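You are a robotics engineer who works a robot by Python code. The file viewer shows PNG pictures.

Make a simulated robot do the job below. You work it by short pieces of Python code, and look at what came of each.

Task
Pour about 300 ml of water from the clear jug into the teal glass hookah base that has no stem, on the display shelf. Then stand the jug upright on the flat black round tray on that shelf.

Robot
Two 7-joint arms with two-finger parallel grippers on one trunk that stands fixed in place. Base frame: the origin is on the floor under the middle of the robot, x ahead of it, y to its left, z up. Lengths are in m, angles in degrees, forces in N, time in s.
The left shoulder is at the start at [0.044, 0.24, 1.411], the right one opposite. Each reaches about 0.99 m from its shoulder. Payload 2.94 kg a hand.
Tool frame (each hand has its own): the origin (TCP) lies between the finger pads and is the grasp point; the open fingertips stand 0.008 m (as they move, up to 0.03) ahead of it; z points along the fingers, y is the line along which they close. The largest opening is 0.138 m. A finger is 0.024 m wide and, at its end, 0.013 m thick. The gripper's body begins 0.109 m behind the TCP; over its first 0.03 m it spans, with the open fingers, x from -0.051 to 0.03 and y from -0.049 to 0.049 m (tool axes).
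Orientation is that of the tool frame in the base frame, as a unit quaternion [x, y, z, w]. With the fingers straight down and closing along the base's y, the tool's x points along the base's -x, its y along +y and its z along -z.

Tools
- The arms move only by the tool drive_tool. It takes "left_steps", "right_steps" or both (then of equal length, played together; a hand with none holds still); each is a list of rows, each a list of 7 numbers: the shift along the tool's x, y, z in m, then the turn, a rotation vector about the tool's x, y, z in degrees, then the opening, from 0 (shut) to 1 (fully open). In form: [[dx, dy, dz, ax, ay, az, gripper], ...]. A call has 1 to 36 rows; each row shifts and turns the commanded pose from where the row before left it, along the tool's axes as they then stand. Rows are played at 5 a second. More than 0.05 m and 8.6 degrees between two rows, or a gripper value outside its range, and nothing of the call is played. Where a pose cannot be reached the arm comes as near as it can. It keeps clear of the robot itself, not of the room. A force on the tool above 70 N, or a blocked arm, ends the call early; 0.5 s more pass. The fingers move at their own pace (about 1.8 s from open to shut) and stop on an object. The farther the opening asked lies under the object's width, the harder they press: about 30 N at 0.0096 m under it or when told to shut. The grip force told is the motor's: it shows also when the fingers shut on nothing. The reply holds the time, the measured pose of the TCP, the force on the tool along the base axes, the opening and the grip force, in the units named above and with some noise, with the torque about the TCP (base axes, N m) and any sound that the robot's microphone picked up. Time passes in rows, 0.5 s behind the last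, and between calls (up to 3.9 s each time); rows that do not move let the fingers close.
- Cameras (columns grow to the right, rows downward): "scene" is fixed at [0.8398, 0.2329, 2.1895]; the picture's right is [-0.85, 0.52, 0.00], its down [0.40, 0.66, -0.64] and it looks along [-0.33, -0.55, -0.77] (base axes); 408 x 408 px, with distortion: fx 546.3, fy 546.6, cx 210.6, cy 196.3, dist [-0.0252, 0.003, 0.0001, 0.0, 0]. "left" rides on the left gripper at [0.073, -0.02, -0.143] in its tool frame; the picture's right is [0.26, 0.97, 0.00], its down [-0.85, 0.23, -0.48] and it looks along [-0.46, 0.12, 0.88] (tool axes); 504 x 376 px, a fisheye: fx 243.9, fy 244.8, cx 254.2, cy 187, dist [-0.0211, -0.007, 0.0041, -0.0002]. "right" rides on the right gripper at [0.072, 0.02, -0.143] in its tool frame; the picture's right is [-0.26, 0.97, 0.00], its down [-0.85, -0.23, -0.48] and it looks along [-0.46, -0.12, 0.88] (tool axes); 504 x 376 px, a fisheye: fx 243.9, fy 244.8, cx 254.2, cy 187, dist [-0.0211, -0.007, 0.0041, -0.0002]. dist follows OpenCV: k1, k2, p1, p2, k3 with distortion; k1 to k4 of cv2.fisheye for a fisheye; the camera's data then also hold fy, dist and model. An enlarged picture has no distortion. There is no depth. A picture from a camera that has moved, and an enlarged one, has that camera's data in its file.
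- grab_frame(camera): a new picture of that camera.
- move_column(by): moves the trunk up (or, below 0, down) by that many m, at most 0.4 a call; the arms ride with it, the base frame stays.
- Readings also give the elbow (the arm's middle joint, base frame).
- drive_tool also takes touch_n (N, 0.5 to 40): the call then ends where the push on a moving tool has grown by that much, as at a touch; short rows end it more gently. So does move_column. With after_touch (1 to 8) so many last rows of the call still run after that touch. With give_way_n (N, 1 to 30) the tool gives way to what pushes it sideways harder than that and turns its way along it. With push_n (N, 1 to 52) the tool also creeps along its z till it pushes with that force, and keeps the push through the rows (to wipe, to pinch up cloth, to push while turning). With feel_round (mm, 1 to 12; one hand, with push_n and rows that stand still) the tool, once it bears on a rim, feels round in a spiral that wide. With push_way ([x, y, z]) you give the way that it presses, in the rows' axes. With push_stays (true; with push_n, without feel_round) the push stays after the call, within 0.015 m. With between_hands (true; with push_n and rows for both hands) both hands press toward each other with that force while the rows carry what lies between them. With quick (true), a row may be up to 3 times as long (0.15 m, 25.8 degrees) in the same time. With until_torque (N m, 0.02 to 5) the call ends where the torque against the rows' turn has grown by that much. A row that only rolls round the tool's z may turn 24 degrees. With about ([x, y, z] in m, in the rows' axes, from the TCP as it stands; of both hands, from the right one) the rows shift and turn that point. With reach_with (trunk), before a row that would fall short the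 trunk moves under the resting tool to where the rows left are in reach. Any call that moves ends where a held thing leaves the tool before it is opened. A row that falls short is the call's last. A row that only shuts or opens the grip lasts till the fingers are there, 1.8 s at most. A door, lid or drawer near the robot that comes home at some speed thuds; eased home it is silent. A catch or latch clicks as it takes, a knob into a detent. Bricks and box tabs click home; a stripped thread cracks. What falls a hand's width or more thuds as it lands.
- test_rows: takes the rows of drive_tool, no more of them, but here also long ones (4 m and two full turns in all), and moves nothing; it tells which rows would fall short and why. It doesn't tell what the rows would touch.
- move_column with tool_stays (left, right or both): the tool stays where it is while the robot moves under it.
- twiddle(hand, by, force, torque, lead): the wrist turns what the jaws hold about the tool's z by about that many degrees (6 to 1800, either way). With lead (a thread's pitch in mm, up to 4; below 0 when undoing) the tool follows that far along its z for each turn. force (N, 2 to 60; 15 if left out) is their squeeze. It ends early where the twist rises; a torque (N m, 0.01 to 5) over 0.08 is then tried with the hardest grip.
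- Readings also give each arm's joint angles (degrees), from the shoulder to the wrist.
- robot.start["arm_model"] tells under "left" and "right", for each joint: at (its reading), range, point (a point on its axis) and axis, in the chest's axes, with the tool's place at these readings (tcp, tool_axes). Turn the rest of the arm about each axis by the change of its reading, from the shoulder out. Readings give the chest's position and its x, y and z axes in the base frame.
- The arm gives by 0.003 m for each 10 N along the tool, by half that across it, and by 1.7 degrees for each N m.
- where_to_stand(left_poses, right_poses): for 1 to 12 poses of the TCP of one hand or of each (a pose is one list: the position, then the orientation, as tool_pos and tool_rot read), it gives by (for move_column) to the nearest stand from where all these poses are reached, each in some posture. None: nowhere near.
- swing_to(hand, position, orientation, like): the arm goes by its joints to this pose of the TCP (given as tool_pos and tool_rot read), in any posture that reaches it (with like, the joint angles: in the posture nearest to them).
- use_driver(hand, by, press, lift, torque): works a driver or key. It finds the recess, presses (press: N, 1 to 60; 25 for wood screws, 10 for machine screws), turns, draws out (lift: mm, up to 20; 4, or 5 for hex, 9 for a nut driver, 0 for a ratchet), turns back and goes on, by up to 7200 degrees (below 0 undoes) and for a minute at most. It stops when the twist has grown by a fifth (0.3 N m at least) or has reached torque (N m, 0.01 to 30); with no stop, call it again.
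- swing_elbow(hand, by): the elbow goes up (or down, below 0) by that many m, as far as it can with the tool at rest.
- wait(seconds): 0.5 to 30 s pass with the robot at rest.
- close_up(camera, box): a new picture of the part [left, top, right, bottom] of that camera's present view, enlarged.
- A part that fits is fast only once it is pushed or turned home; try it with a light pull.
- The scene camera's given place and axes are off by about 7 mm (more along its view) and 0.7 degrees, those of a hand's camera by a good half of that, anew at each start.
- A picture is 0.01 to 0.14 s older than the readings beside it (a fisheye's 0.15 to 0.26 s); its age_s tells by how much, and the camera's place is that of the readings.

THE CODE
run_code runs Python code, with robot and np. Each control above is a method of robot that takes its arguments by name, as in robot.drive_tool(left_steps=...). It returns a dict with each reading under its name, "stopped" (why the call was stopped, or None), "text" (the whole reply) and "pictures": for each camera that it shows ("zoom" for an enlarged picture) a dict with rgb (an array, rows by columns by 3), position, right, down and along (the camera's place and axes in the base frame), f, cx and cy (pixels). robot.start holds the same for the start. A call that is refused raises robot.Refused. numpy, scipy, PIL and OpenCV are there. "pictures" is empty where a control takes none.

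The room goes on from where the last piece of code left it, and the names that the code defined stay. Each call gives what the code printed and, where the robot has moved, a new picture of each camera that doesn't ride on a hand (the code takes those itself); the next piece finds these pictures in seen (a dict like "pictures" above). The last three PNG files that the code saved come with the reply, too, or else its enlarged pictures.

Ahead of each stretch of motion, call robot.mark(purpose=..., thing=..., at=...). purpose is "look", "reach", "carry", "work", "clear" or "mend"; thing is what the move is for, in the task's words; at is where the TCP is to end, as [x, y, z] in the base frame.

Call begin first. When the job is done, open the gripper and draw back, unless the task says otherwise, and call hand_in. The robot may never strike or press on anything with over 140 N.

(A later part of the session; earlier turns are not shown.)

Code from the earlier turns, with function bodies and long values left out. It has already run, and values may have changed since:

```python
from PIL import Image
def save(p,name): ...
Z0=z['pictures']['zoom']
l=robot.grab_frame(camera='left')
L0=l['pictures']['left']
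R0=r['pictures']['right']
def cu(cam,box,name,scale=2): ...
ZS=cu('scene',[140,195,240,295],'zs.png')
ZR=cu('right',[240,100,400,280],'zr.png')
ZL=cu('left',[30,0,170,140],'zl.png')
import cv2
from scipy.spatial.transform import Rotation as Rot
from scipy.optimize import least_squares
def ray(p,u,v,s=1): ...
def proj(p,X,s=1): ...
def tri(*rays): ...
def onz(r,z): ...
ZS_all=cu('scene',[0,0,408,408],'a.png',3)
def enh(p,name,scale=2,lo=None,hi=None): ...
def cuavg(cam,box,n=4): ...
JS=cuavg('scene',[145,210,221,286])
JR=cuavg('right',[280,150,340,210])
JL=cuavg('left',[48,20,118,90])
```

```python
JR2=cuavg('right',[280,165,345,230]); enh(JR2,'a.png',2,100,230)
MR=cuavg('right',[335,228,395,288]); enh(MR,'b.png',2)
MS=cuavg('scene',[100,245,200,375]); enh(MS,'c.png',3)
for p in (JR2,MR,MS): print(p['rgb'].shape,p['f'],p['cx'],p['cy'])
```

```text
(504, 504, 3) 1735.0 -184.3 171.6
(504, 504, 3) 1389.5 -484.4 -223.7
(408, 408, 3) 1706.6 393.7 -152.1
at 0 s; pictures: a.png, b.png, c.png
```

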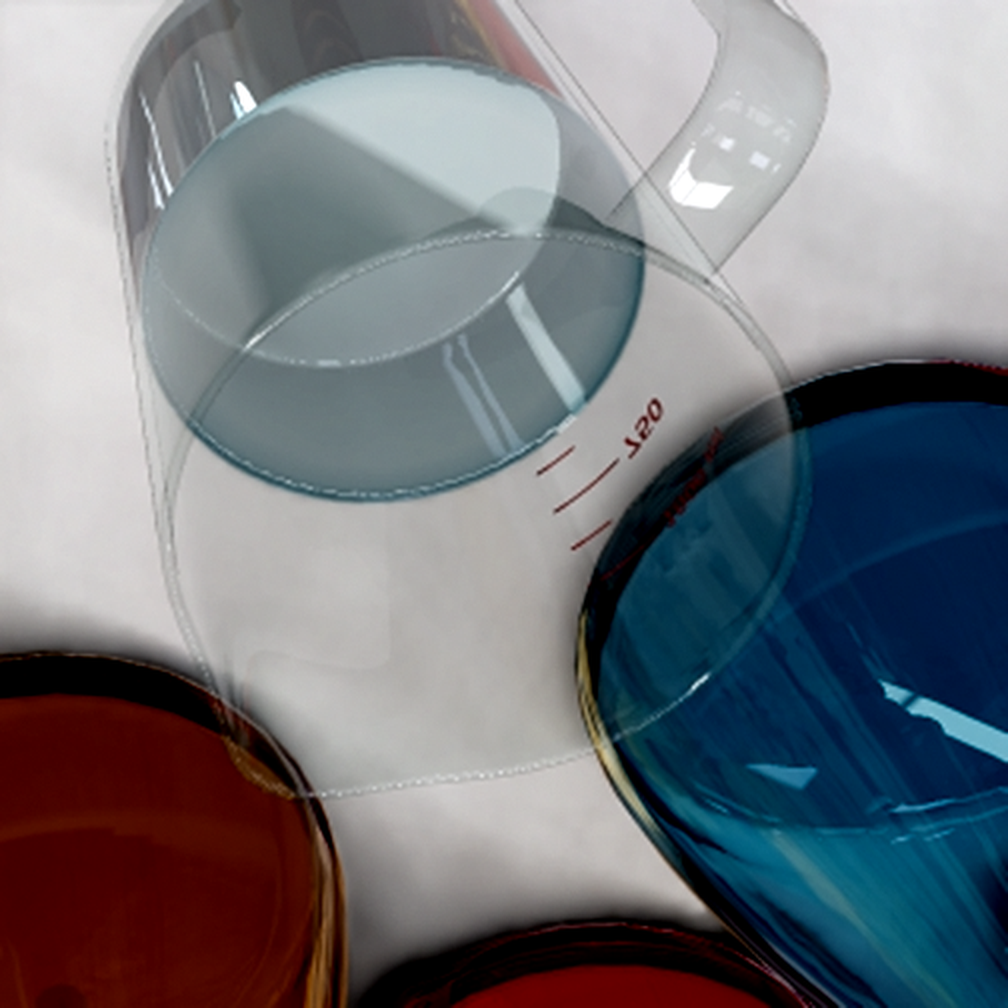

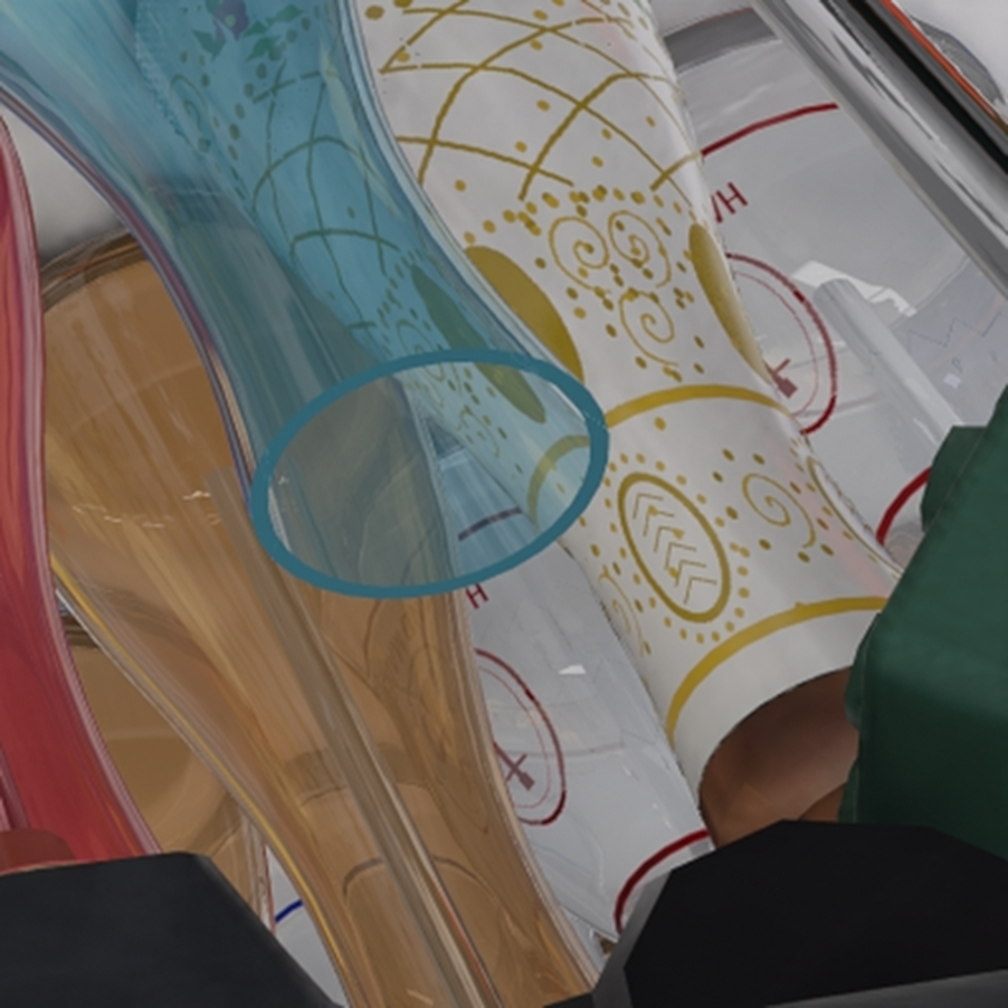

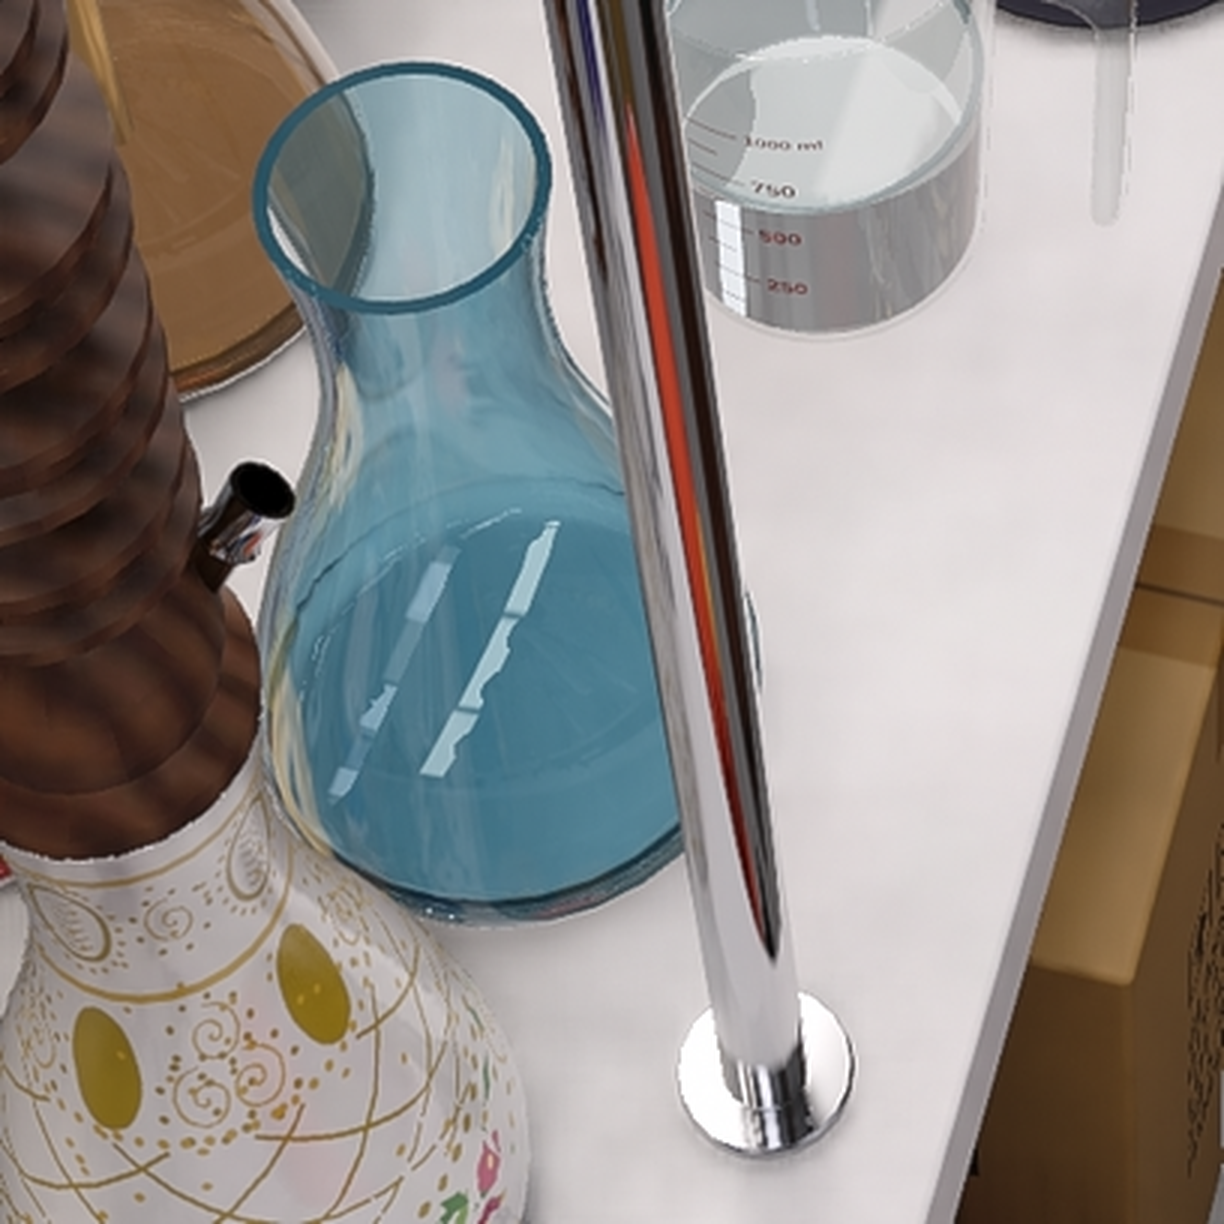

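```python
circ={
'rim':[(JS,'S',3,[(300,115),(410,101),(500,113),(600,150),(680,215),(725,290),(740,375),(725,460),(700,510),(620,597),(530,638),(420,664),(330,664),(250,648)]),
       (JR2,'R',2,[(162,540),(190,415),(250,338),(380,257),(520,230),(640,245),(715,280),(790,380),(812,480),(790,580),(700,688)]),
       (JL,'L',2,[(290,480),(310,425),(365,402),(450,425),(530,495),(590,590),(605,660),(595,715),(540,752)])],
'water':[(JS,'S',3,[(175,575),(250,497),(340,452),(430,439),(510,448),(600,482),(680,560),(717,680),(440,930),(330,922),(560,905),(650,845)]),
       (JR,'R',2,[(160,590),(185,490),(280,370),(380,320),(470,309),(560,328),(650,390),(706,520),(680,630),(600,725),(500,778),(400,793),(300,775),(215,715)]),
       (JL,'L',2,[(523,570),(540,515),(590,497),(670,525),(735,600),(762,690),(740,745),(660,752),(595,712),(545,640)])],
'bot':[(JS,'S',3,[(430,1150),(330,1135),(260,1095),(540,1135),(640,1075),(700,990)]),
       (JR,'R',2,[(120,380),(160,280),(250,200),(380,163),(480,178)]),
       (JL,'L',2,[(858,700),(845,640),(845,750)])],
'mouth':[(MR,'R',2,[(251,500),(275,435),(350,375),(460,349),(550,365),(600,410),(608,450),(580,515),(500,575),(400,598),(310,582),(262,540)]),
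       (MS,'S',3,[(252,200),(275,125),(340,75),(420,60),(500,85),(545,140),(551,180),(525,250),(460,300),(385,314),(310,295),(265,245)]),
       (ZL,'L',2,[(494,905),(520,884),(565,900),(593,950),(570,975),(520,955)])],
'hole':[(JS,'S',3,[(846,307),(921,249),(997,307),(921,366)]),(JL,'L',2,[(526,240),(544,218),(590,280),(572,301)]),(ZR,'R',2,[(175,247),(198,224),(221,247),(198,270)])],
'tray':[(ZS,'S',2,[(313,272),(510,116),(702,275),(510,430),(380,155),(650,168)]),(JL,'L',2,[(368,140),(460,22),(590,80),(727,340),(630,457),(500,410),(400,265)]),(ZR,'R',2,[(84,245),(200,131),(314,240),(195,357)])],
'flange':[(MS,'S',3,[(677,1075),(857,1068),(765,1155),(810,996)]),(ZR,'R',2,[(681,520),(715,489),(748,512),(705,546)]),(ZL,'L',2,[(846,899),(871,922),(858,936)])],
}
init={'rim':[.476,-.576,.97,.06],'water':[.476,-.576,.88,.055],'bot':[.476,-.576,.80,.05],'mouth':[.64,-.471,1.086,.036],'hole':[.331,-.652,.802,.015],'tray':[.331,-.652,.805,.075],'flange':[.63,-.333,.804,.027]}
names=list(init)
def corr(p,c):
    q=dict(p); R=Rot.from_rotvec(c[3:]).as_matrix()
    q['position']=p['position']+c[:3]
    for k in('right','down','along'): q[k]=R@p[k]
    return q
def res(x):
    C={'S':x[0:6],'R':x[6:12],'L':x[12:18]}; out=[]
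    for k,(sp,sr) in {'S':(.006,.5),'R':(.003,.3),'L':(.003,.3)}.items():
        out+=list(C[k][:3]/sp)+list(C[k][3:]/np.radians(sr))
    G={n:x[18+4*i:22+4*i] for i,n in enumerate(names)}
    for n in names:
        g=G[n]
        for p,c,s,pts in circ[n]:
            q=corr(p,C[c])
            for u,v in pts:
                X=onz(ray(q,u,v,s),g[2]); out.append((np.hypot(*(X[:2]-g[:2]))-g[3])/.0008)
    for a,b in(('rim','water'),('bot','water'),('hole','tray')): out+=list((G[a][:2]-G[b][:2])/.0003)
    out.append((G['flange'][2]-0.004-G['bot'][2])/.003)
    return np.array(out)
x0=np.r_[np.zeros(18),np.concatenate([init[n] for n in names])]
sol=least_squares(res,x0,loss='soft_l1',x_scale=.005)
x=sol.x; CC={'S':x[0:6],'R':x[6:12],'L':x[12:18]}
for k in CC: print(k,CC[k][:3],np.degrees(CC[k][3:]))
G={n:x[18+4*i:22+4*i] for i,n in enumerate(names)}
sd=np.sqrt(np.diag(np.linalg.inv(sol.jac.T@sol.jac)))
for i,n in enumerate(names): print(n,G[n],sd[18+4*i:22+4*i])
print(np.std(res(x)))
def rS(p,u,v,s): return ray(corr(p,CC['S']),u,v,s)
def rR(p,u,v,s): return ray(corr(p,CC['R']),u,v,s)
def rL(p,u,v,s): return ray(corr(p,CC['L']),u,v,s)
J=G['water'][:2]
ht=tri(rS(JS,926,935,3),rR(JR,655,72,2),rL(JL,834,550,2)); print('handle tip',ht, np.hypot(*(ht[0][:2]-J)), np.degrees(np.arctan2(*(ht[0][:2]-J)[::-1])))
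for uv in [(600,745),(500,772),(400,790),(310,798),(270,790),(252,780),(240,765),(225,730),(200,670),(175,615)]:
    X=onz(rR(JR2,*uv,2),G['rim'][2]); d=X[:2]-J; print(uv,np.hypot(*d).round(4),np.degrees(np.arctan2(d[1],d[0])).round(1))
```

```text
S [-0.0041 -0.002  -0.0034] [-0.0559  0.1538  0.0669]
R [ 0.0004 -0.0008 -0.0001] [-0.1443  0.0233 -0.2722]
L [0.0004 0.0014 0.0008] [0.1983 0.2526 0.0902]
rim [ 0.4757 -0.5778  0.9708  0.0592] [0.003  0.0034 0.0049 0.0004]
water [ 0.4758 -0.5775  0.8792  0.0524] [0.003  0.0035 0.0056 0.0004]
bot [ 0.4758 -0.5775  0.8035  0.051 ] [0.0031 0.0035 0.0064 0.001 ]
mouth [ 0.6385 -0.4728  1.0857  0.0378] [0.0032 0.0032 0.0043 0.0003]
hole [ 0.329  -0.6532  0.8005  0.0147] [0.0031 0.0038 0.0065 0.0003]
tray [ 0.329  -0.6532  0.8059  0.0752] [0.0031 0.0038 0.0065 0.0006]
flange [ 0.6274 -0.334   0.8042  0.0244] [0.0035 0.0034 0.0063 0.0003]
0.9048902243638731
handle tip (array([ 0.4117, -0.5137,  0.83  ]), [0.0014, 0.0015, 0.0028]) 0.09043949585629946 135.1117266314572
(600, 745) 0.0582 12.7
(500, 772) 0.0584 -6.6
(400, 790) 0.0627 -24.5
(310, 798) 0.0694 -38.4
(270, 790) 0.0712 -44.9
(252, 780) 0.0711 -48.4
(240, 765) 0.0697 -51.8
(225, 730) 0.0656 -58.5
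(200, 670) 0.0611 -71.5
(175, 615) 0.0604 -84.3
at 0 s; pictures: none, as the robot has not moved
```

```python
d0=np.array([np.cos(np.radians(-45)),np.sin(np.radians(-45)),0]); a0=np.cross([0,0,1],d0)
J3=np.r_[J,0.8005]
def onplane(r,P,n):
    o,d=r; return o+d*((P-o)@n)/(d@n)
def jc(X): return np.array([(X-J3)@d0,(X-J3)@a0,X[2]-J3[2]])
for off in(0,.011):
  print('off',off)
  for uv,sg in [((735,433),-1),((850,448),-1),((935,487),-1),((975,570),-1),((975,700),-1),((968,890),-1),((905,920),1),((910,700),1),((912,620),1),((850,568),1),((735,548),1)]:
    print('S',uv,jc(onplane(rS(JS,*uv,3),J3+sg*off*a0,a0)))
  for uv,sg in [((632,80),-1),((700,180),-1),((783,290),-1),((760,370),-1),((670,480),-1),((700,75),1),((800,185),1),((880,280),1),((905,340),1),((860,450),1),((775,548),1)]:
    print('R',uv,jc(onplane(rR(JR,*uv,2),J3+sg*off*a0,a0)))
HL=cuavg('scene',[268,250,408,390]); enh(HL,'a.png',3,0,200)
HR=cuavg('scene',[180,0,290,110]); enh(HR,'b.png',2,0,220)
BR=cuavg('right',[130,70,400,340],1); enh(BR,'c.png',2.5)
```

```text
off 0
S (735, 433) [-0.0601  0.      0.175 ]
S (850, 448) [-0.0802 -0.      0.1774]
S (935, 487) [-0.0949  0.      0.1711]
S (975, 570) [-0.1017 -0.      0.1489]
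S (975, 700) [-0.1015  0.      0.1092]
S (968, 890) [-0.0999  0.      0.0478]
S (905, 920) [-0.088   0.      0.0333]
S (910, 700) [-0.0898 -0.      0.105 ]
S (912, 620) [-0.0904  0.      0.1299]
S (850, 568) [-0.0796  0.      0.1418]
S (735, 548) [-0.0592 -0.      0.1407]
R (632, 80) [-0.0864  0.      0.02  ]
R (700, 180) [-0.0865 -0.      0.0726]
R (783, 290) [-0.0877  0.      0.1257]
R (760, 370) [-0.0764 -0.      0.1371]
R (670, 480) [-0.0518  0.      0.136 ]
R (700, 75) [-0.098   0.      0.0446]
R (800, 185) [-0.1009  0.      0.1063]
R (880, 280) [-0.1023 -0.      0.1507]
R (905, 340) [-0.0997 -0.      0.1697]
R (860, 450) [-0.0833  0.      0.1805]
R (775, 548) [-0.0622 -0.      0.179 ]
off 0.011
S (735, 433) [-0.0567 -0.011   0.1589]
S (850, 448) [-0.077  -0.011   0.1613]
S (935, 487) [-0.0919 -0.011   0.1549]
S (975, 570) [-0.0988 -0.011   0.1325]
S (975, 700) [-0.0986 -0.011   0.0923]
S (968, 890) [-0.097 -0.011  0.03 ]
S (905, 920) [-0.0911  0.011   0.0513]
S (910, 700) [-0.0928  0.011   0.1221]
S (912, 620) [-0.0934  0.011   0.1466]
S (850, 568) [-0.0828  0.011   0.1584]
S (735, 548) [-0.0626  0.011   0.1573]
R (632, 80) [-0.0911 -0.011   0.0456]
R (700, 180) [-0.0911 -0.011   0.0962]
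R (783, 290) [-0.0923 -0.011   0.1473]
R (760, 370) [-0.0814 -0.011   0.1583]
R (670, 480) [-0.0577 -0.011   0.1573]
R (700, 75) [-0.0938  0.011   0.0199]
R (800, 185) [-0.0968  0.011   0.084 ]
R (880, 280) [-0.0982  0.011   0.1299]
R (905, 340) [-0.0956  0.011   0.1496]
R (860, 450) [-0.0786  0.011   0.1609]
R (775, 548) [-0.0567  0.011   0.1593]
at 0 s; pictures: a.png, b.png, c.png
```

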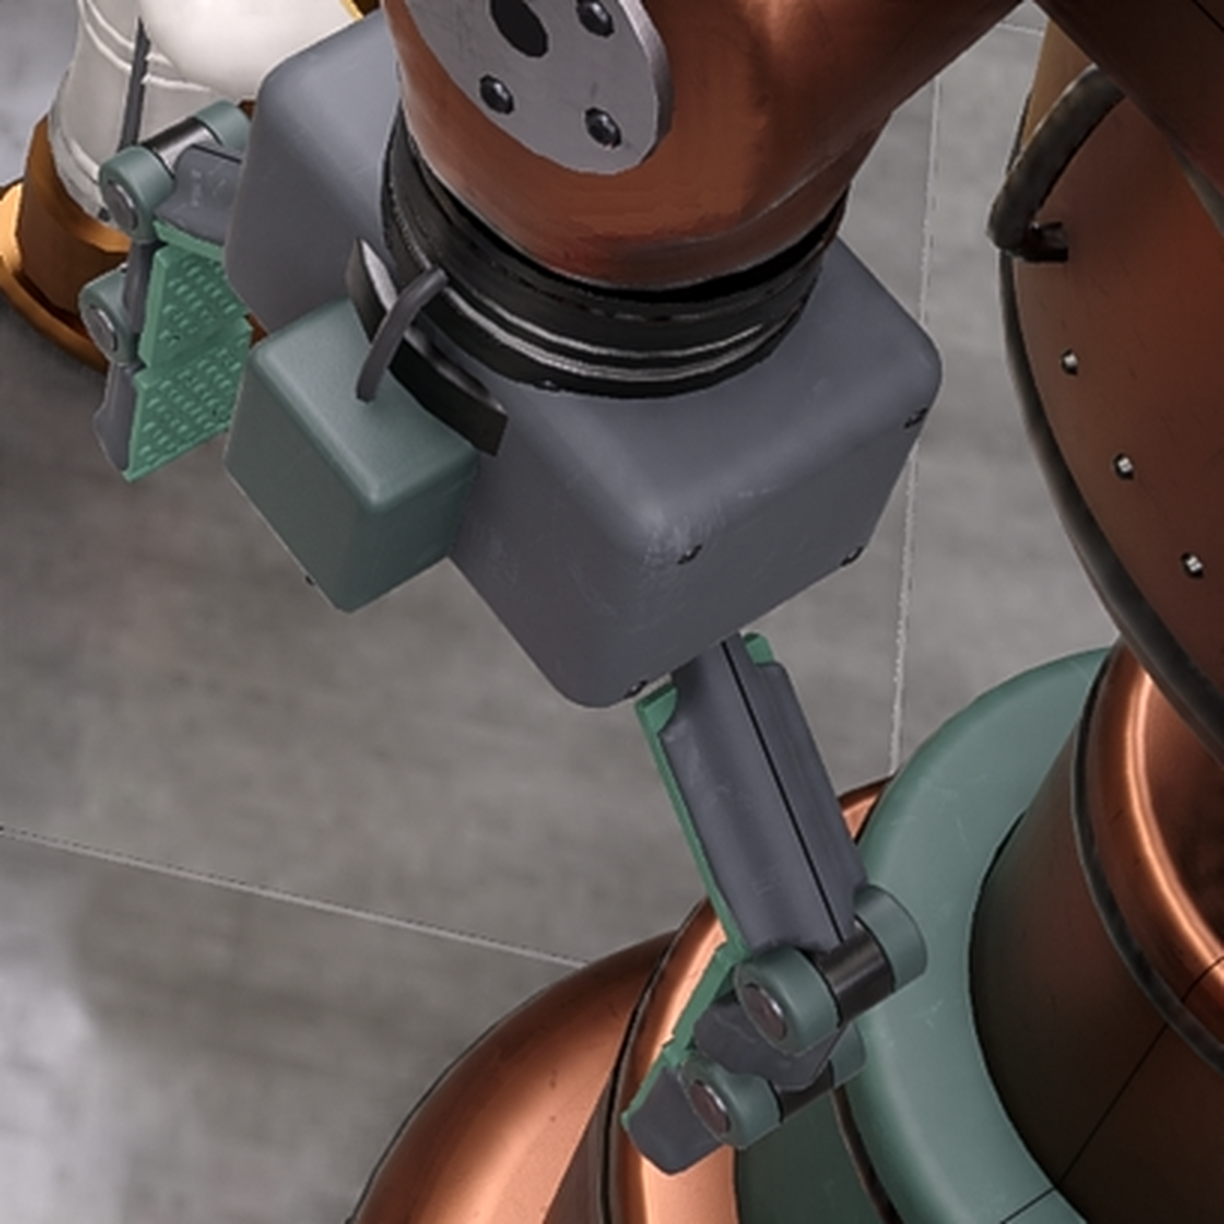

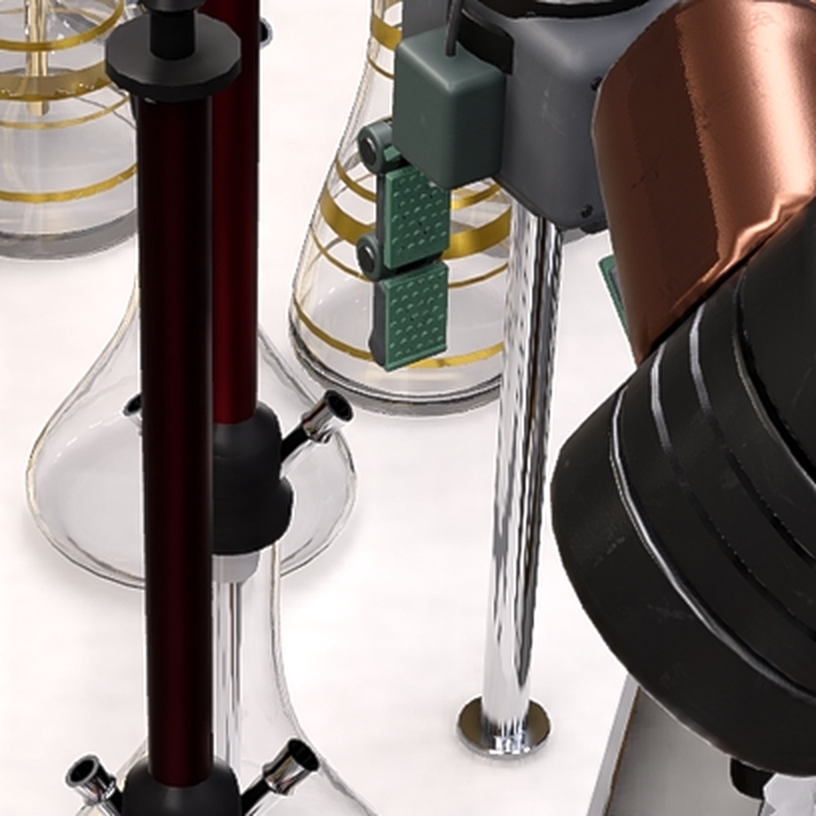

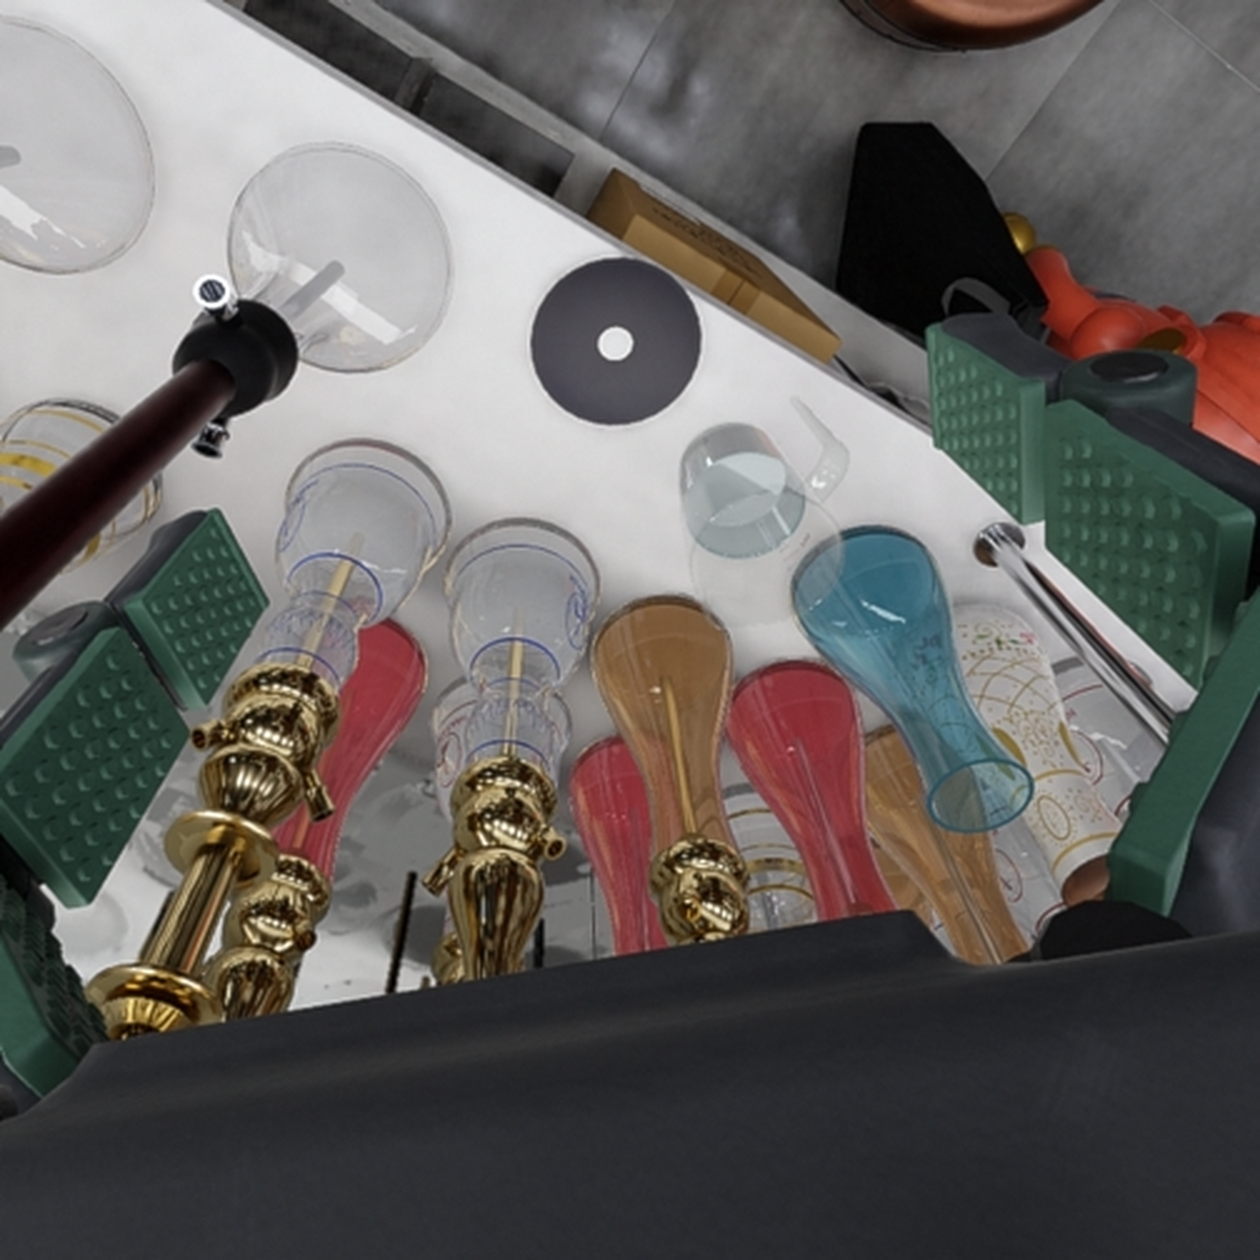

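```python
def fitc(pts):
    pts=np.array(pts)[:,:2]; A=np.c_[2*pts,np.ones(len(pts))]; s=np.linalg.lstsq(A,(pts**2).sum(1),rcond=None)[0]
    return np.r_[s[:2],np.sqrt(s[2]+s[:2]@s[:2])]
for n,z,pts in [('black1',.825,[(227,245),(335,141),(453,260),(350,372),(420,175)]),
  ('hm1',.808,[(288,485),(360,438),(430,468),(452,525)]),('hm2',.808,[(445,578),(520,518),(585,550),(600,590)]),
  ('amber',.815,[(592,645),(620,605),(665,594),(715,615),(733,660)]),('red',.815,[(729,705),(750,670),(795,659),(845,678),(863,715)]),
  ('teal',.815,[(791,590),(815,542),(865,526),(920,540),(945,580)])]:
    print(n,fitc([onz(rR(BR,u,v,2.5),z) for u,v in pts]))
print('black1 hub',tri(rS(ZS_all,613,343,3),rR(BR,237,356,2.5)))
print('black1 port',tri(rS(ZS_all,658,307,3),rR(BR,212,290,2.5)),tri(rS(ZS_all,576,315,3),rR(BR,208,445,2.5)))
print('black1 disc',tri(rS(ZS_all,609,22,3),rR(R0,155,832,3)))
print('hm2 hub',tri(rS(ZS_all,316,478,3),rR(BR,503,805,2.5)))
print('edge',[onz(rR(BR,u,v,2.5),.8) for u,v in[(213,0),(600,240),(925,440)]])
print('white port',onz(rS(MS,263,490,3),1.16),onz(rS(MS,263,490,3),1.12))
print('white neck',fitc([onz(rS(MS,u,v,3),1.08) for u,v in[(10,845),(90,858),(200,815),(258,720),(245,620)]]), fitc([onz(rS(ZS_all,u,v,3),.84) for u,v in[(420,1095),(400,1160),(330,1190),(255,1130)]]))
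# finger parts, right hand, in tool frame
def pose(r,h='right'): return np.array(r[h+'_tool_pos']),Rot.from_quat(r[h+'_tool_rot']).as_matrix()
p0,Rm0=pose(robot.start)
def tf(X): return Rm0.T@(X-p0)
for uv in[(927,327),(935,445),(1022,378),(1025,522),(1046,410),(1046,535),(1217,520),(1200,685)]:
    print('+y pad',uv,tf(onplane(rR(BR,*uv,2.5),p0+Rm0[:,1]*.069,Rm0[:,1])))
for uv in[(219,508),(269,603),(133,605),(203,708),(118,630),(188,730),(85,905)]:
    print('-y pad',uv,tf(onplane(rR(BR,*uv,2.5),p0-Rm0[:,1]*.069,Rm0[:,1])))
for uv in[(1128,367),(52,625)]: print('knuckle1',tf(onplane(rR(BR,*uv,2.5),p0+Rm0[:,0]*.016,Rm0[:,0])))
for uv in[(1325,545),(282,772),(1180,830),(410,940)]: print('knuckle2',tf(onplane(rR(R0,*uv,3),p0+Rm0[:,0]*.016,Rm0[:,0])))
```

```text
black1 [ 0.1967 -0.8511  0.0922]
hm1 [ 0.4276 -0.9239  0.0805]
hm2 [ 0.5465 -0.8049  0.0787]
amber [ 0.6623 -0.6861  0.0755]
red [ 0.7797 -0.5639  0.0751]
teal [ 0.6385 -0.4711  0.0769]
black1 hub (array([ 0.1992, -0.8549,  1.067 ]), [0.0005, 0.0005])
black1 port (array([ 0.1582, -0.8321,  1.112 ]), [0.0022, 0.0022]) (array([ 0.2322, -0.8727,  1.1063]), [0.0002, 0.0002])
black1 disc (array([ 0.2002, -0.8553,  1.4282]), [0.0009, 0.0009])
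hm2 hub (array([ 0.5454, -0.8064,  1.0964]), [0.0019, 0.0019])
edge [array([-0.0005, -0.8775,  0.8   ]), array([ 0.24  , -0.6448,  0.8   ]), array([ 0.4951, -0.3962,  0.8   ])]
white port [ 0.7139 -0.3679  1.16  ] [ 0.7092 -0.3912  1.12  ]
white neck [ 0.7618 -0.3822  0.0389] [ 0.7652 -0.3639  0.0702]
+y pad (927, 327) [ 0.0186  0.069  -0.0029]
+y pad (935, 445) [-0.0038  0.069  -0.0029]
+y pad (1022, 378) [ 0.021   0.069  -0.0363]
+y pad (1025, 522) [-0.0012  0.069  -0.0366]
+y pad (1046, 410) [ 0.0189  0.069  -0.0425]
+y pad (1046, 535) [ 0.      0.069  -0.0425]
+y pad (1217, 520) [ 0.0201  0.069  -0.0738]
+y pad (1200, 685) [-0.     0.069 -0.074]
-y pad (219, 508) [ 0.0143 -0.069   0.0089]
-y pad (269, 603) [-0.0097 -0.069   0.0086]
-y pad (133, 605) [ 0.0157 -0.069  -0.0281]
-y pad (203, 708) [-0.0082 -0.069  -0.027 ]
-y pad (118, 630) [ 0.015  -0.069  -0.0341]
-y pad (188, 730) [-0.0077 -0.069  -0.0332]
-y pad (85, 905) [-0.0073 -0.069  -0.0677]
knuckle1 [ 0.016   0.0858 -0.0304]
knuckle1 [ 0.016  -0.0835 -0.0288]
knuckle2 [ 0.016   0.0866 -0.0703]
knuckle2 [ 0.016  -0.0819 -0.0694]
knuckle2 [ 0.016   0.044  -0.1051]
knuckle2 [ 0.016  -0.0359 -0.1037]
at 0 s; pictures: none, as the robot has not moved
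```

```python
AM=robot.start['arm_model']['right']
q0=np.array(AM['at']); rng=np.array(AM['range']); PT=np.array(AM['point']); AX=np.array(AM['axis']); AX/=np.linalg.norm(AX,axis=1)[:,None]
chP=np.array(robot.start['chest position']); chR=np.array(robot.start['chest axes']).T
def fk(q,dz=0):
    R=np.eye(3);t=np.zeros(3);pts=[]
    for i in range(7):
        pts.append(R@PT[i]+t)
        Ri=Rot.from_rotvec(AX[i]*np.radians(q[i]-q0[i])).as_matrix()
        t=t+R@(PT[i]-Ri@PT[i]);R=R@Ri
    P=chP+[0,0,dz]
    return chR@(R@np.array(AM['tcp'])+t)+P, chR@R@np.array(AM['tool_axes']).T, np.array(pts)@chR.T+P
print(fk(q0))
def toolR(head,pitch,up=1):
    h=np.radians(head);p=np.radians(pitch)
    d=np.array([np.cos(h),np.sin(h),0]);Z=np.array([0,0,1.])
    z=d*np.cos(p)-Z*np.sin(p); x=(d*np.sin(p)+Z*np.cos(p))*up
    return np.c_[x,np.cross(z,x),z]
def ik(p,R,qs,dz=0,w=1e-4):
    def f(q):
        a,b,_=fk(q,dz); return np.r_[(a-p)*10,Rot.from_matrix(b@R.T).as_rotvec()*3,(q-qs)*w]
    s=least_squares(f,np.clip(qs,rng[:,0]+1,rng[:,1]-1),bounds=(rng[:,0],rng[:,1]))
    return s.x,np.linalg.norm(s.fun[:6])
rs=np.random.RandomState(0)
for nm,p,hd,pt in[('grasp',np.r_[J,.87],-45,10),('pour',np.array([.52,-.42,1.14]),-25,75),('tray',np.array([.329,-.653,.875]),-55,10)]:
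  for up in(1,-1):
    print(nm,up); sols=[]
    for k in range(14):
        q,e=ik(p,toolR(hd,pt,up),rng[:,0]+rs.rand(7)*(rng[:,1]-rng[:,0]))
        if e<.01: sols.append(q)
    for q in sorted(sols,key=lambda q:q[2]): print('  ',q.round(0),fk(q)[2][3].round(2))
n_in=np.array([np.sin(np.radians(44.2)),-np.cos(np.radians(44.2)),0]);E0=np.array([.24,-.6448,.8])
for uv in[(470,0),(0,780),(380,0),(0,510)]: print('upper shelf',onplane(rS(ZS_all,*uv,3),E0,n_in))
print('red astro',tri(rR(R0,1255,470,3),rL(L0,730,372,3)),'white astro',tri(rR(R0,610,20,3),rS(ZS_all,905,555,3)))
```

```text
(array([ 0.1828, -0.6586,  1.3795]), array([[-1.0001, -0.    ,  0.    ],
       [ 0.    ,  1.    , -0.0001],
       [ 0.    , -0.0001, -1.0001]]), array([[ 0.0226, -0.1743,  1.3831],
       [ 0.0416, -0.2384,  1.4146],
       [ 0.1325, -0.2584,  1.4774],
       [ 0.3339, -0.3343,  1.6304],
       [ 0.2824, -0.4361,  1.6452],
       [ 0.1828, -0.6586,  1.6365],
       [ 0.1828, -0.6587,  1.5815]]))
grasp 1
   [  34.   60. -107.   85.  -22.  -91.  -22.] [ 0.19 -0.54  1.22]
   [ 25.  61. -75.  95. 152.  88. 131.] [ 0.16 -0.55  1.2 ]
   [ 17.  60. -64.  96. 147.  84. 125.] [ 0.12 -0.55  1.19]
   [  7.  55. -63.  81. -44. -77. -42.] [ 0.08 -0.54  1.15]
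   [  0.  49. -49.  79. -52. -71. -48.] [ 0.04 -0.52  1.12]
   [ -5.  42. -35.  78. -60. -63. -53.] [ 0.01 -0.49  1.09]
   [-10.  30. -17.  77. -73. -51. -59.] [-0.02 -0.43  1.06]
   [-11.  28. -14.  77. -75. -49. -60.] [-0.02 -0.42  1.05]
   [ -10.    3.   20.   77. -109.  -22.  -59.] [-0.02 -0.28  1.01]
   [  17.  -23.   65.   81.  -48.   12. -158.] [ 0.13 -0.12  1.04]
   [  17.  -23.   65.   81.  -48.   12. -158.] [ 0.13 -0.12  1.04]
   [  17.  -23.   65.   81.  -48.   12. -158.] [ 0.13 -0.12  1.04]
   [ 65.  -5. 147.  98.  52. -64.  55.] [ 0.35 -0.17  1.19]
grasp -1
   [ 31.  61. -84.  94. 156.  90. -44.] [ 0.18 -0.55  1.22]
   [  3.  52. -56.  80. -47. -74. 135.] [ 0.06 -0.53  1.13]
   [-10.  31. -18.  77. -72. -52. 121.] [-0.02 -0.43  1.06]
   [-11.  28. -14.  77. -75. -49. 120.] [-0.02 -0.42  1.05]
   [-11.  35. -13.  98. 126.  56. -83.] [-0.02 -0.45  1.07]
   [-11.  33. -11.  98. 125.  54. -85.] [-0.02 -0.45  1.07]
   [ 12. -23.  58.  97.  38.  -8. -61.] [ 0.11 -0.12  1.04]
   [ 12. -23.  58.  97.  38.  -8. -61.] [ 0.11 -0.12  1.04]
   [ 12. -23.  58.  97.  39.  -8. -61.] [ 0.11 -0.12  1.04]
   [ 40. -23. 107.  78. -88.  35.  40.] [ 0.22 -0.11  1.09]
pour 1
   [  92.   92. -103.  126.   78.  -64.  -99.] [ 0.18 -0.58  1.5 ]
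   [ 89.  90. -97. 104. -91.  64.  58.] [ 0.19 -0.58  1.5 ]
   [ 69.  89. -72. 104. -95.  72.  58.] [ 0.18 -0.59  1.46]
   [  27.   53.    3.  105. -129.  115.   41.] [ 0.2  -0.54  1.21]
   [  27.   53.    3.  105. -129.  115.   41.] [ 0.2  -0.54  1.21]
   [  60.  -14.   55.  107.  -50. -115.  152.] [ 0.34 -0.13  1.2 ]
   [  60.  -14.   55.  107.  -50. -115.  152.] [ 0.34 -0.13  1.2 ]
   [  62.  -15.   58.  106.  -52. -113.  150.] [ 0.34 -0.12  1.21]
pour -1
   [ 127.   82. -147.  125.   82.  -46.   85.] [ 0.2  -0.53  1.59]
   [ 125.   80. -147.  103.  -77.   45. -124.] [ 0.21 -0.52  1.59]
   [ 100.   91. -113.  126.   79.  -61.   82.] [ 0.18 -0.57  1.52]
   [  60.   88.  -60.  104.  -97.   76. -123.] [ 0.18 -0.59  1.43]
   [ 37.  80. -34. 125.  72. -89.  75.] [ 0.17 -0.6   1.36]
   [  26.   55.   -9.  123.   56. -115.   64.] [ 0.19 -0.54  1.2 ]
   [  60.  -14.   55.  107.  -50. -115.  -28.] [ 0.34 -0.13  1.2 ]
   [ 76. -20.  87. 126. 117. 102. 121.] [ 0.35 -0.07  1.27]
   [ 91. -18.  96. 105. -72. -89. -43.] [ 0.37 -0.06  1.34]
   [106. -15. 121. 126. 106.  75. 112.] [ 0.37 -0.05  1.43]
   [123.  -1. 143. 126. 100.  53. 107.] [ 0.36 -0.09  1.55]
   [126.   2. 146. 125.  98.  48. 106.] [ 0.35 -0.1   1.57]
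tray 1
   [  42.   64. -136.   96.   -6. -102.    3.] [ 0.2  -0.56  1.25]
   [  29.   68. -115.   94.  -17.  -99.   -9.] [ 0.14 -0.58  1.24]
   [  8.  68. -85.  91. -31. -93. -22.] [ 0.06 -0.58  1.22]
   [ -1.  66. -71.  90. -37. -89. -28.] [ 0.03 -0.58  1.2 ]
   [-16.  55. -43.  87. -51. -77. -40.] [-0.05 -0.54  1.16]
   [-20.  50. -33.  86. -57. -71. -45.] [-0.08 -0.52  1.14]
   [-27.  16.  14. 106. 120.  38.  88.] [-0.13 -0.35  1.05]
   [ -21.    1.   29.   85. -110.  -20.  -52.] [-0.09 -0.27  1.03]
   [-18.  -7.  42. 104. 139.  10.  50.] [-0.08 -0.22  1.02]
tray -1
   [  47.   60. -145.   96.   -0. -103. -172.] [ 0.23 -0.54  1.26]
   [  47.   60. -145.   96.   -0. -103. -172.] [ 0.23 -0.54  1.26]
   [  18.   69. -100.   92.  -24.  -97.  164.] [ 0.1  -0.58  1.23]
   [-24.  42. -22.  85. -64. -64. 131.] [-0.1  -0.48  1.12]
   [-26.  17.   8.  84. -87. -39. 122.] [-0.12 -0.35  1.05]
   [-28.  20.  10. 106. 120.  43. -88.] [-0.14 -0.37  1.06]
   [ -22.   -1.   33.  105.  126.   18. -113.] [-0.1  -0.25  1.03]
   [  2. -21.  58.  93. -22.   4.  10.] [ 0.05 -0.14  1.02]
   [ 30. -23. 104. 107.  62. -35. -91.] [ 0.18 -0.12  1.06]
   [  48.  -11.  139.   85. -105.   54.   50.] [ 0.27 -0.17  1.11]
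   [  57.   -2.  147.  105.   54.  -68. -113.] [ 0.33 -0.21  1.15]
upper shelf [ 0.5822 -0.312   1.8374]
upper shelf [ 0.8551 -0.0466  1.8366]
upper shelf [ 0.6443 -0.2517  1.8863]
upper shelf [ 0.8283 -0.0727  1.8987]
red astro (array([0.6477, 0.0079, 0.6184]), [0.0179, 0.0179]) white astro (array([-0.171 , -0.7539,  0.6161]), [0.0003, 0.0003])
at 0 s; pictures: none, as the robot has not moved
```

```python
print(l.keys()); print(l['text'])
def rows_from(p,R,poses,g):
    rows=[]
    gs=g if hasattr(g,'__len__') else [g]*len(poses)
    for (p2,R2),gg in zip(poses,gs):
        rows.append([*map(float,R.T@(p2-p)),*map(float,np.degrees(Rot.from_matrix(R.T@R2).as_rotvec())),float(gg)]); p,R=p2,R2
    return rows
for up in(1,-1):
    Rg=toolR(-45,10,up); pg=np.r_[J,.865]
    seq=[(pg-0.16*d0+[0,0,.03],Rg),(pg,Rg),(pg+[0,0,.1],Rg),(np.array([.51,-.426,1.07]),toolR(-20,50,up)),(np.array([.51,-.426,1.14]),toolR(-20,80,up)),(np.array([.49,-.45,1.03]),toolR(-25,10,up)),(np.array([.329,-.653,.92]),toolR(-50,10,up)),(np.array([.329,-.653,.868]),toolR(-50,10,up)),(np.array([.329,-.653,.89])-.14*d0,toolR(-50,10,up))]
    t=robot.test_rows(right_steps=rows_from(p0,Rm0,seq,1)); print(up,t['text'])
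# jug volume model
def jugpts(r0=.0485,r1=.0572,H=.170,hb=.003,sp=.012,sh=.04,n=.0015):
    g=np.arange(-.075,.075,n)+n/2; hz=np.arange(hb,H,n)+n/2
    X,Y,Zz=np.meshgrid(g,g,hz,indexing='ij')
    r_=np.random.RandomState(1); X=X+(r_.rand(*X.shape)-.5)*n; Zz=Zz+(r_.rand(*X.shape)-.5)*n
    rr=r0+(r1-r0)*Zz/H+sp*np.exp(-(np.arctan2(Y,X)/np.radians(19))**2)*np.clip((Zz-(H-sh))/sh,0,1)**1.5
    m=np.hypot(X,Y)<rr
    return np.c_[X[m],Zz[m]],n**3*1e6
JP,dv=jugpts()
print('V0',(JP[:,1]<.0787).sum()*dv)
LIP=np.array([.0695,.170])
def Vmax(th):
    u=np.array([-np.sin(np.radians(th)),np.cos(np.radians(th))]); return ((JP@u)<LIP@u).sum()*dv
for th in(0,20,40,48,50,52,54,56,58,60,62,64,66,68,70):
    u=np.array([-np.sin(np.radians(th)),np.cos(np.radians(th))]); f=np.array([u[1],-u[0]])
    V=min(Vmax(th),606); idx=np.argsort(JP@u)[:int(V/dv)]; c=JP[idx].mean(0)
    print(th,round(Vmax(th)),[round(9.81*(V/1e3*((c-[0,h])@f)+.15*((np.array([-.01,.078])-[0,h])@f)),3) for h in(.055,.065,.075)])
```

```text
dict_keys(['stopped', 'text', 'taken', 'pictures'])
taken
1 right hand would fall short: row 1, 2, 9 (row 1: joint 2, 3, 4 at its end (1 is at the shoulder); short by 0.167 m and 44.0 degrees; another posture of the arm reaches the last pose; with reach_with the robot looks for a place from which the rows are in reach)
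-1 right hand would fall short: row 1, 2, 3, 4, 5, 6, 7, 8, 9 (row 1: joint 4 at its end (1 is at the shoulder); short by 0.405 m and 66.0 degrees; another posture of the arm reaches the last pose; with reach_with the robot looks for a place from which the rows are in reach)
V0 609.076125
0 1480 [np.float64(-0.015), np.float64(-0.015), np.float64(-0.015)]
20 1226 [np.float64(-0.008), np.float64(-0.033), np.float64(-0.059)]
40 917 [np.float64(0.01), np.float64(-0.037), np.float64(-0.085)]
48 751 [np.float64(0.027), np.float64(-0.028), np.float64(-0.083)]
50 702 [np.float64(0.033), np.float64(-0.024), np.float64(-0.081)]
52 651 [np.float64(0.04), np.float64(-0.019), np.float64(-0.077)]
54 595 [np.float64(0.046), np.float64(-0.013), np.float64(-0.072)]
56 536 [np.float64(0.043), np.float64(-0.013), np.float64(-0.069)]
58 475 [np.float64(0.04), np.float64(-0.012), np.float64(-0.064)]
60 415 [np.float64(0.038), np.float64(-0.01), np.float64(-0.058)]
62 357 [np.float64(0.034), np.float64(-0.009), np.float64(-0.053)]
64 302 [np.float64(0.031), np.float64(-0.008), np.float64(-0.048)]
66 250 [np.float64(0.028), np.float64(-0.007), np.float64(-0.043)]
68 201 [np.float64(0.026), np.float64(-0.006), np.float64(-0.038)]
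70 157 [np.float64(0.024), np.float64(-0.004), np.float64(-0.032)]
at 0 s; pictures: scene
```

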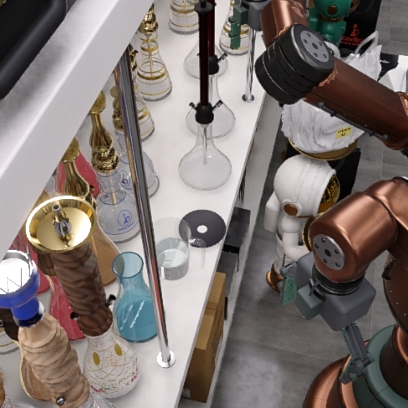

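```python
# obstacles: x,y,profile[(z,r)]
OBS={'black1':(.198,-.854,[(.8,.095),(.87,.095),(.98,.04),(1.04,.06),(1.13,.06),(1.14,.02),(1.41,.02),(1.42,.035),(1.56,.035)]),
 'black2':(.02,-1.07,[(.8,.095),(.87,.095),(.98,.06),(1.56,.05)]),
 'hm1':(.428,-.924,[(.8,.085),(1.0,.06),(1.3,.06),(1.35,.1),(1.65,.1)]),'hm2':(.546,-.805,[(.8,.085),(1.0,.06),(1.3,.06),(1.35,.1),(1.65,.1)]),
 'amber':(.662,-.686,[(.8,.08),(1.0,.06),(1.3,.06),(1.35,.1),(1.65,.1)]),'red':(.78,-.564,[(.8,.08),(1.0,.06),(1.3,.06),(1.35,.1),(1.65,.1)]),
 'white':(.765,-.37,[(.8,.08),(1.0,.05),(1.1,.07),(1.6,.07)]),'pole':(.628,-.334,[(.8,.025),(.81,.0125),(1.84,.0125)]),
 'teal':(.6385,-.472,[(.8,.078),(.86,.078),(.98,.04),(1.086,.038)]),'jug':(J[0],J[1],[(.8,.051),(.971,.06)]),'handle':(.41,-.512,[(.82,.012),(.96,.012)])}
def dobs(P,o):
    x_,y_,pr=o; zz=np.arange(pr[0][0],pr[-1][0]+.001,.004); rr=np.interp(zz,*np.array(pr).T)
    rho=np.hypot(P[:,0]-x_,P[:,1]-y_)
    return np.hypot(np.maximum(rho[:,None]-rr,0),P[:,2:3]-zz).min(1)
def dshelf(P): return np.hypot(np.maximum(-(P-E0)@n_in,0),np.maximum(P[:,2]-.8,0))
HS=np.array([[0,s*.076,0,.012] for s in(1,-1)]+[[0,s*.083,z,.015] for s in(1,-1) for z in(-.03,-.07)]+[[0,s*.03,z,.04] for s in(1,-1) for z in(-.15,-.17)]+[[.075,.02,-.165,.03],[-.035,0,-.145,.025],[0,0,-.21,.04],[0,0,-.257,.06]])
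def armsph(q):
    p,R,pts=fk(q); P=HS[:,:3]@R.T+p; rad=list(HS[:,3])
    fa=np.array([pts[3]+(pts[5]-pts[3])*t for t in np.linspace(0,.9,6)])
    return np.r_[P,fa],np.array(rad+[.075,.07,.06,.06,.06,.06])
def clear(qs,skip=()):
    out={}
    for q in qs:
        P,rad=armsph(q)
        for n,o in OBS.items():
            if n not in skip: out[n]=min(out.get(n,9),(dobs(P,o)-rad).min())
        out['shelf']=min(out.get('shelf',9),(dshelf(P)-rad).min())
        out['trunk']=min(out.get('trunk',9),(np.hypot(P[:,0],P[:,1])-rad).min()-.13)
    return {k:round(float(v),3) for k,v in sorted(out.items(),key=lambda kv:kv[1])[:4]}
pg=np.r_[J,.868]
for up in(1,-1):
  for back,upz,pt in[(.17,.04,15)]:
    pp=pg-back*d0+[0,0,upz]; sols=[]
    for k in range(40):
        q,e=ik(pp,toolR(-45,pt,up),rng[:,0]+rs.rand(7)*(rng[:,1]-rng[:,0]))
        if e<.005 and all(np.abs(q-s).max()>10 for s in sols): sols.append(q)
    print(up,pp)
    for q in sorted(sols,key=lambda q:q[2]):
        qs=[q0+(q-q0)*t for t in np.linspace(0,1,30)]; T=np.array([fk(x)[0] for x in qs]); u=(pp-p0)/np.linalg.norm(pp-p0)
        dev=np.linalg.norm(np.cross(T-p0,u),axis=1).max()
        print(q.round(0),fk(q)[2][3].round(2),'dev %.2f sink %.2f'%(dev,pp[2]-T[:,2].min()),clear(qs))
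```

```text
1 [ 0.3556 -0.4573  0.908 ]
[  33.   60. -114.  112.  -22. -115.  -25.] [ 0.18 -0.54  1.21] dev 0.82 sink 0.00 {'pole': 0.015, 'handle': 0.031, 'black1': 0.063, 'white': 0.067}
[  19.   61.  -97.  110.  -32. -110.  -36.] [ 0.12 -0.55  1.19] dev 0.77 sink 0.00 {'pole': -0.011, 'handle': 0.022, 'white': 0.024, 'teal': 0.052}
[   9.   59.  -84.  109.  -39. -105.  -43.] [ 0.08 -0.55  1.17] dev 0.73 sink 0.00 {'pole': -0.014, 'white': -0.009, 'handle': 0.017, 'teal': 0.031}
[   2.   57.  -73.  108.  -44. -100.  -48.] [ 0.04 -0.55  1.15] dev 0.69 sink 0.00 {'pole': -0.014, 'white': -0.014, 'teal': 0.012, 'handle': 0.015}
[-14.  47. -50. 106. -56. -86. -60.] [-0.05 -0.5   1.12] dev 0.61 sink -0.00 {'white': -0.014, 'teal': -0.011, 'handle': -0.009, 'pole': -0.005}
[ -8.  54. -46. 124. 134.  94. 105.] [-0.01 -0.54  1.14] dev 0.38 sink 0.00 {'handle': 0.021, 'teal': 0.045, 'jug': 0.045, 'pole': 0.057}
[-26.  29. -28. 104. -69. -67. -71.] [-0.13 -0.41  1.08] dev 0.52 sink -0.00 {'handle': -0.013, 'jug': -0.001, 'red': 0.007, 'teal': 0.014}
[-33.  13.  -5. 124. 121.  49.  75.] [-0.17 -0.31  1.06] dev 0.27 sink -0.00 {'amber': 0.02, 'hm2': 0.029, 'black1': 0.038, 'jug': 0.047}
[-32.   1.  -3. 103. -87. -37. -80.] [-0.16 -0.24  1.05] dev 0.42 sink -0.00 {'jug': -0.005, 'handle': 0.0, 'red': 0.031, 'amber': 0.045}
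[-34.  -5.   7. 124. 125.  31.  61.] [-0.16 -0.2   1.05] dev 0.25 sink 0.00 {'hm2': -0.001, 'black1': 0.004, 'amber': 0.022, 'trunk': 0.039}
[ -29.  -22.   21.  105. -118.  -10.  -66.] [-0.11 -0.11  1.06] dev 0.36 sink 0.00 {'trunk': -0.052, 'jug': -0.005, 'handle': 0.0, 'amber': 0.054}
[-30. -23.  25. 120. 156.  10.  21.] [-0.12 -0.11  1.06] dev 0.29 sink 0.00 {'trunk': -0.051, 'hm2': -0.015, 'black1': -0.007, 'amber': -0.005}
-1 [ 0.3556 -0.4573  0.908 ]
[  66.   34. -143.  111. -158.  115.    2.] [ 0.37 -0.38  1.26] dev 0.65 sink 0.00 {'trunk': -0.048, 'black1': 0.063, 'handle': 0.084, 'shelf': 0.108}
[  33.   60. -114.  112.  -22. -115.  155.] [ 0.18 -0.54  1.21] dev 0.82 sink 0.00 {'pole': -0.01, 'handle': 0.028, 'white': 0.046, 'black1': 0.063}
[  24.   61. -102.  111.  -29. -112.  148.] [ 0.14 -0.55  1.19] dev 0.78 sink 0.00 {'pole': -0.005, 'white': 0.013, 'handle': 0.022, 'teal': 0.049}
[   9.   59.  -83.  109.  -39. -104.  137.] [ 0.07 -0.55  1.17] dev 0.72 sink -0.00 {'white': -0.014, 'pole': -0.008, 'teal': 0.009, 'handle': 0.015}
[ 12.  61. -71. 123. 145. 107. -61.] [ 0.1  -0.56  1.18] dev 0.46 sink 0.00 {'handle': 0.013, 'pole': 0.02, 'jug': 0.029, 'black1': 0.055}
[ -3.  55. -66. 108. -48. -97. 128.] [ 0.01 -0.54  1.14] dev 0.67 sink 0.00 {'white': -0.015, 'pole': -0.015, 'handle': 0.002, 'teal': 0.004}
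[-20.  39. -39. 105. -62. -78. 114.] [-0.09 -0.47  1.1 ] dev 0.57 sink 0.00 {'white': -0.012, 'red': -0.009, 'handle': -0.008, 'pole': -0.004}
[-15.  48. -37. 124. 131.  88. -80.] [-0.05 -0.51  1.13] dev 0.35 sink 0.00 {'handle': 0.027, 'jug': 0.031, 'amber': 0.039, 'pole': 0.049}
[-30.  19. -18. 104. -76. -55. 104.] [-0.15 -0.35  1.06] dev 0.48 sink -0.00 {'handle': -0.002, 'jug': -0.001, 'amber': 0.013, 'teal': 0.016}
[-32.   7.  -8. 103. -83. -43. 101.] [-0.16 -0.28  1.05] dev 0.44 sink -0.00 {'amber': 0.001, 'handle': 0.004, 'jug': 0.005, 'teal': 0.024}
[-32.  -6.   3. 103. -93. -29. 100.] [-0.15 -0.2   1.05] dev 0.40 sink -0.00 {'amber': 0.007, 'handle': 0.007, 'jug': 0.014, 'trunk': 0.031}
[ -34.   -5.    7.  124.  125.   31. -119.] [-0.16 -0.21  1.05] dev 0.25 sink 0.00 {'black1': 0.004, 'hm2': 0.027, 'jug': 0.039, 'trunk': 0.042}
[ -31.  -16.   13.  103. -104.  -18.  104.] [-0.13 -0.14  1.05] dev 0.38 sink -0.00 {'trunk': -0.017, 'handle': 0.01, 'jug': 0.018, 'amber': 0.022}
[ -31.  -21.   22.  121.  147.   13. -149.] [-0.12 -0.12  1.06] dev 0.28 sink 0.00 {'trunk': -0.038, 'hm2': 0.004, 'black1': 0.01, 'jug': 0.018}
at 0 s; pictures: none, as the robot has not moved
```

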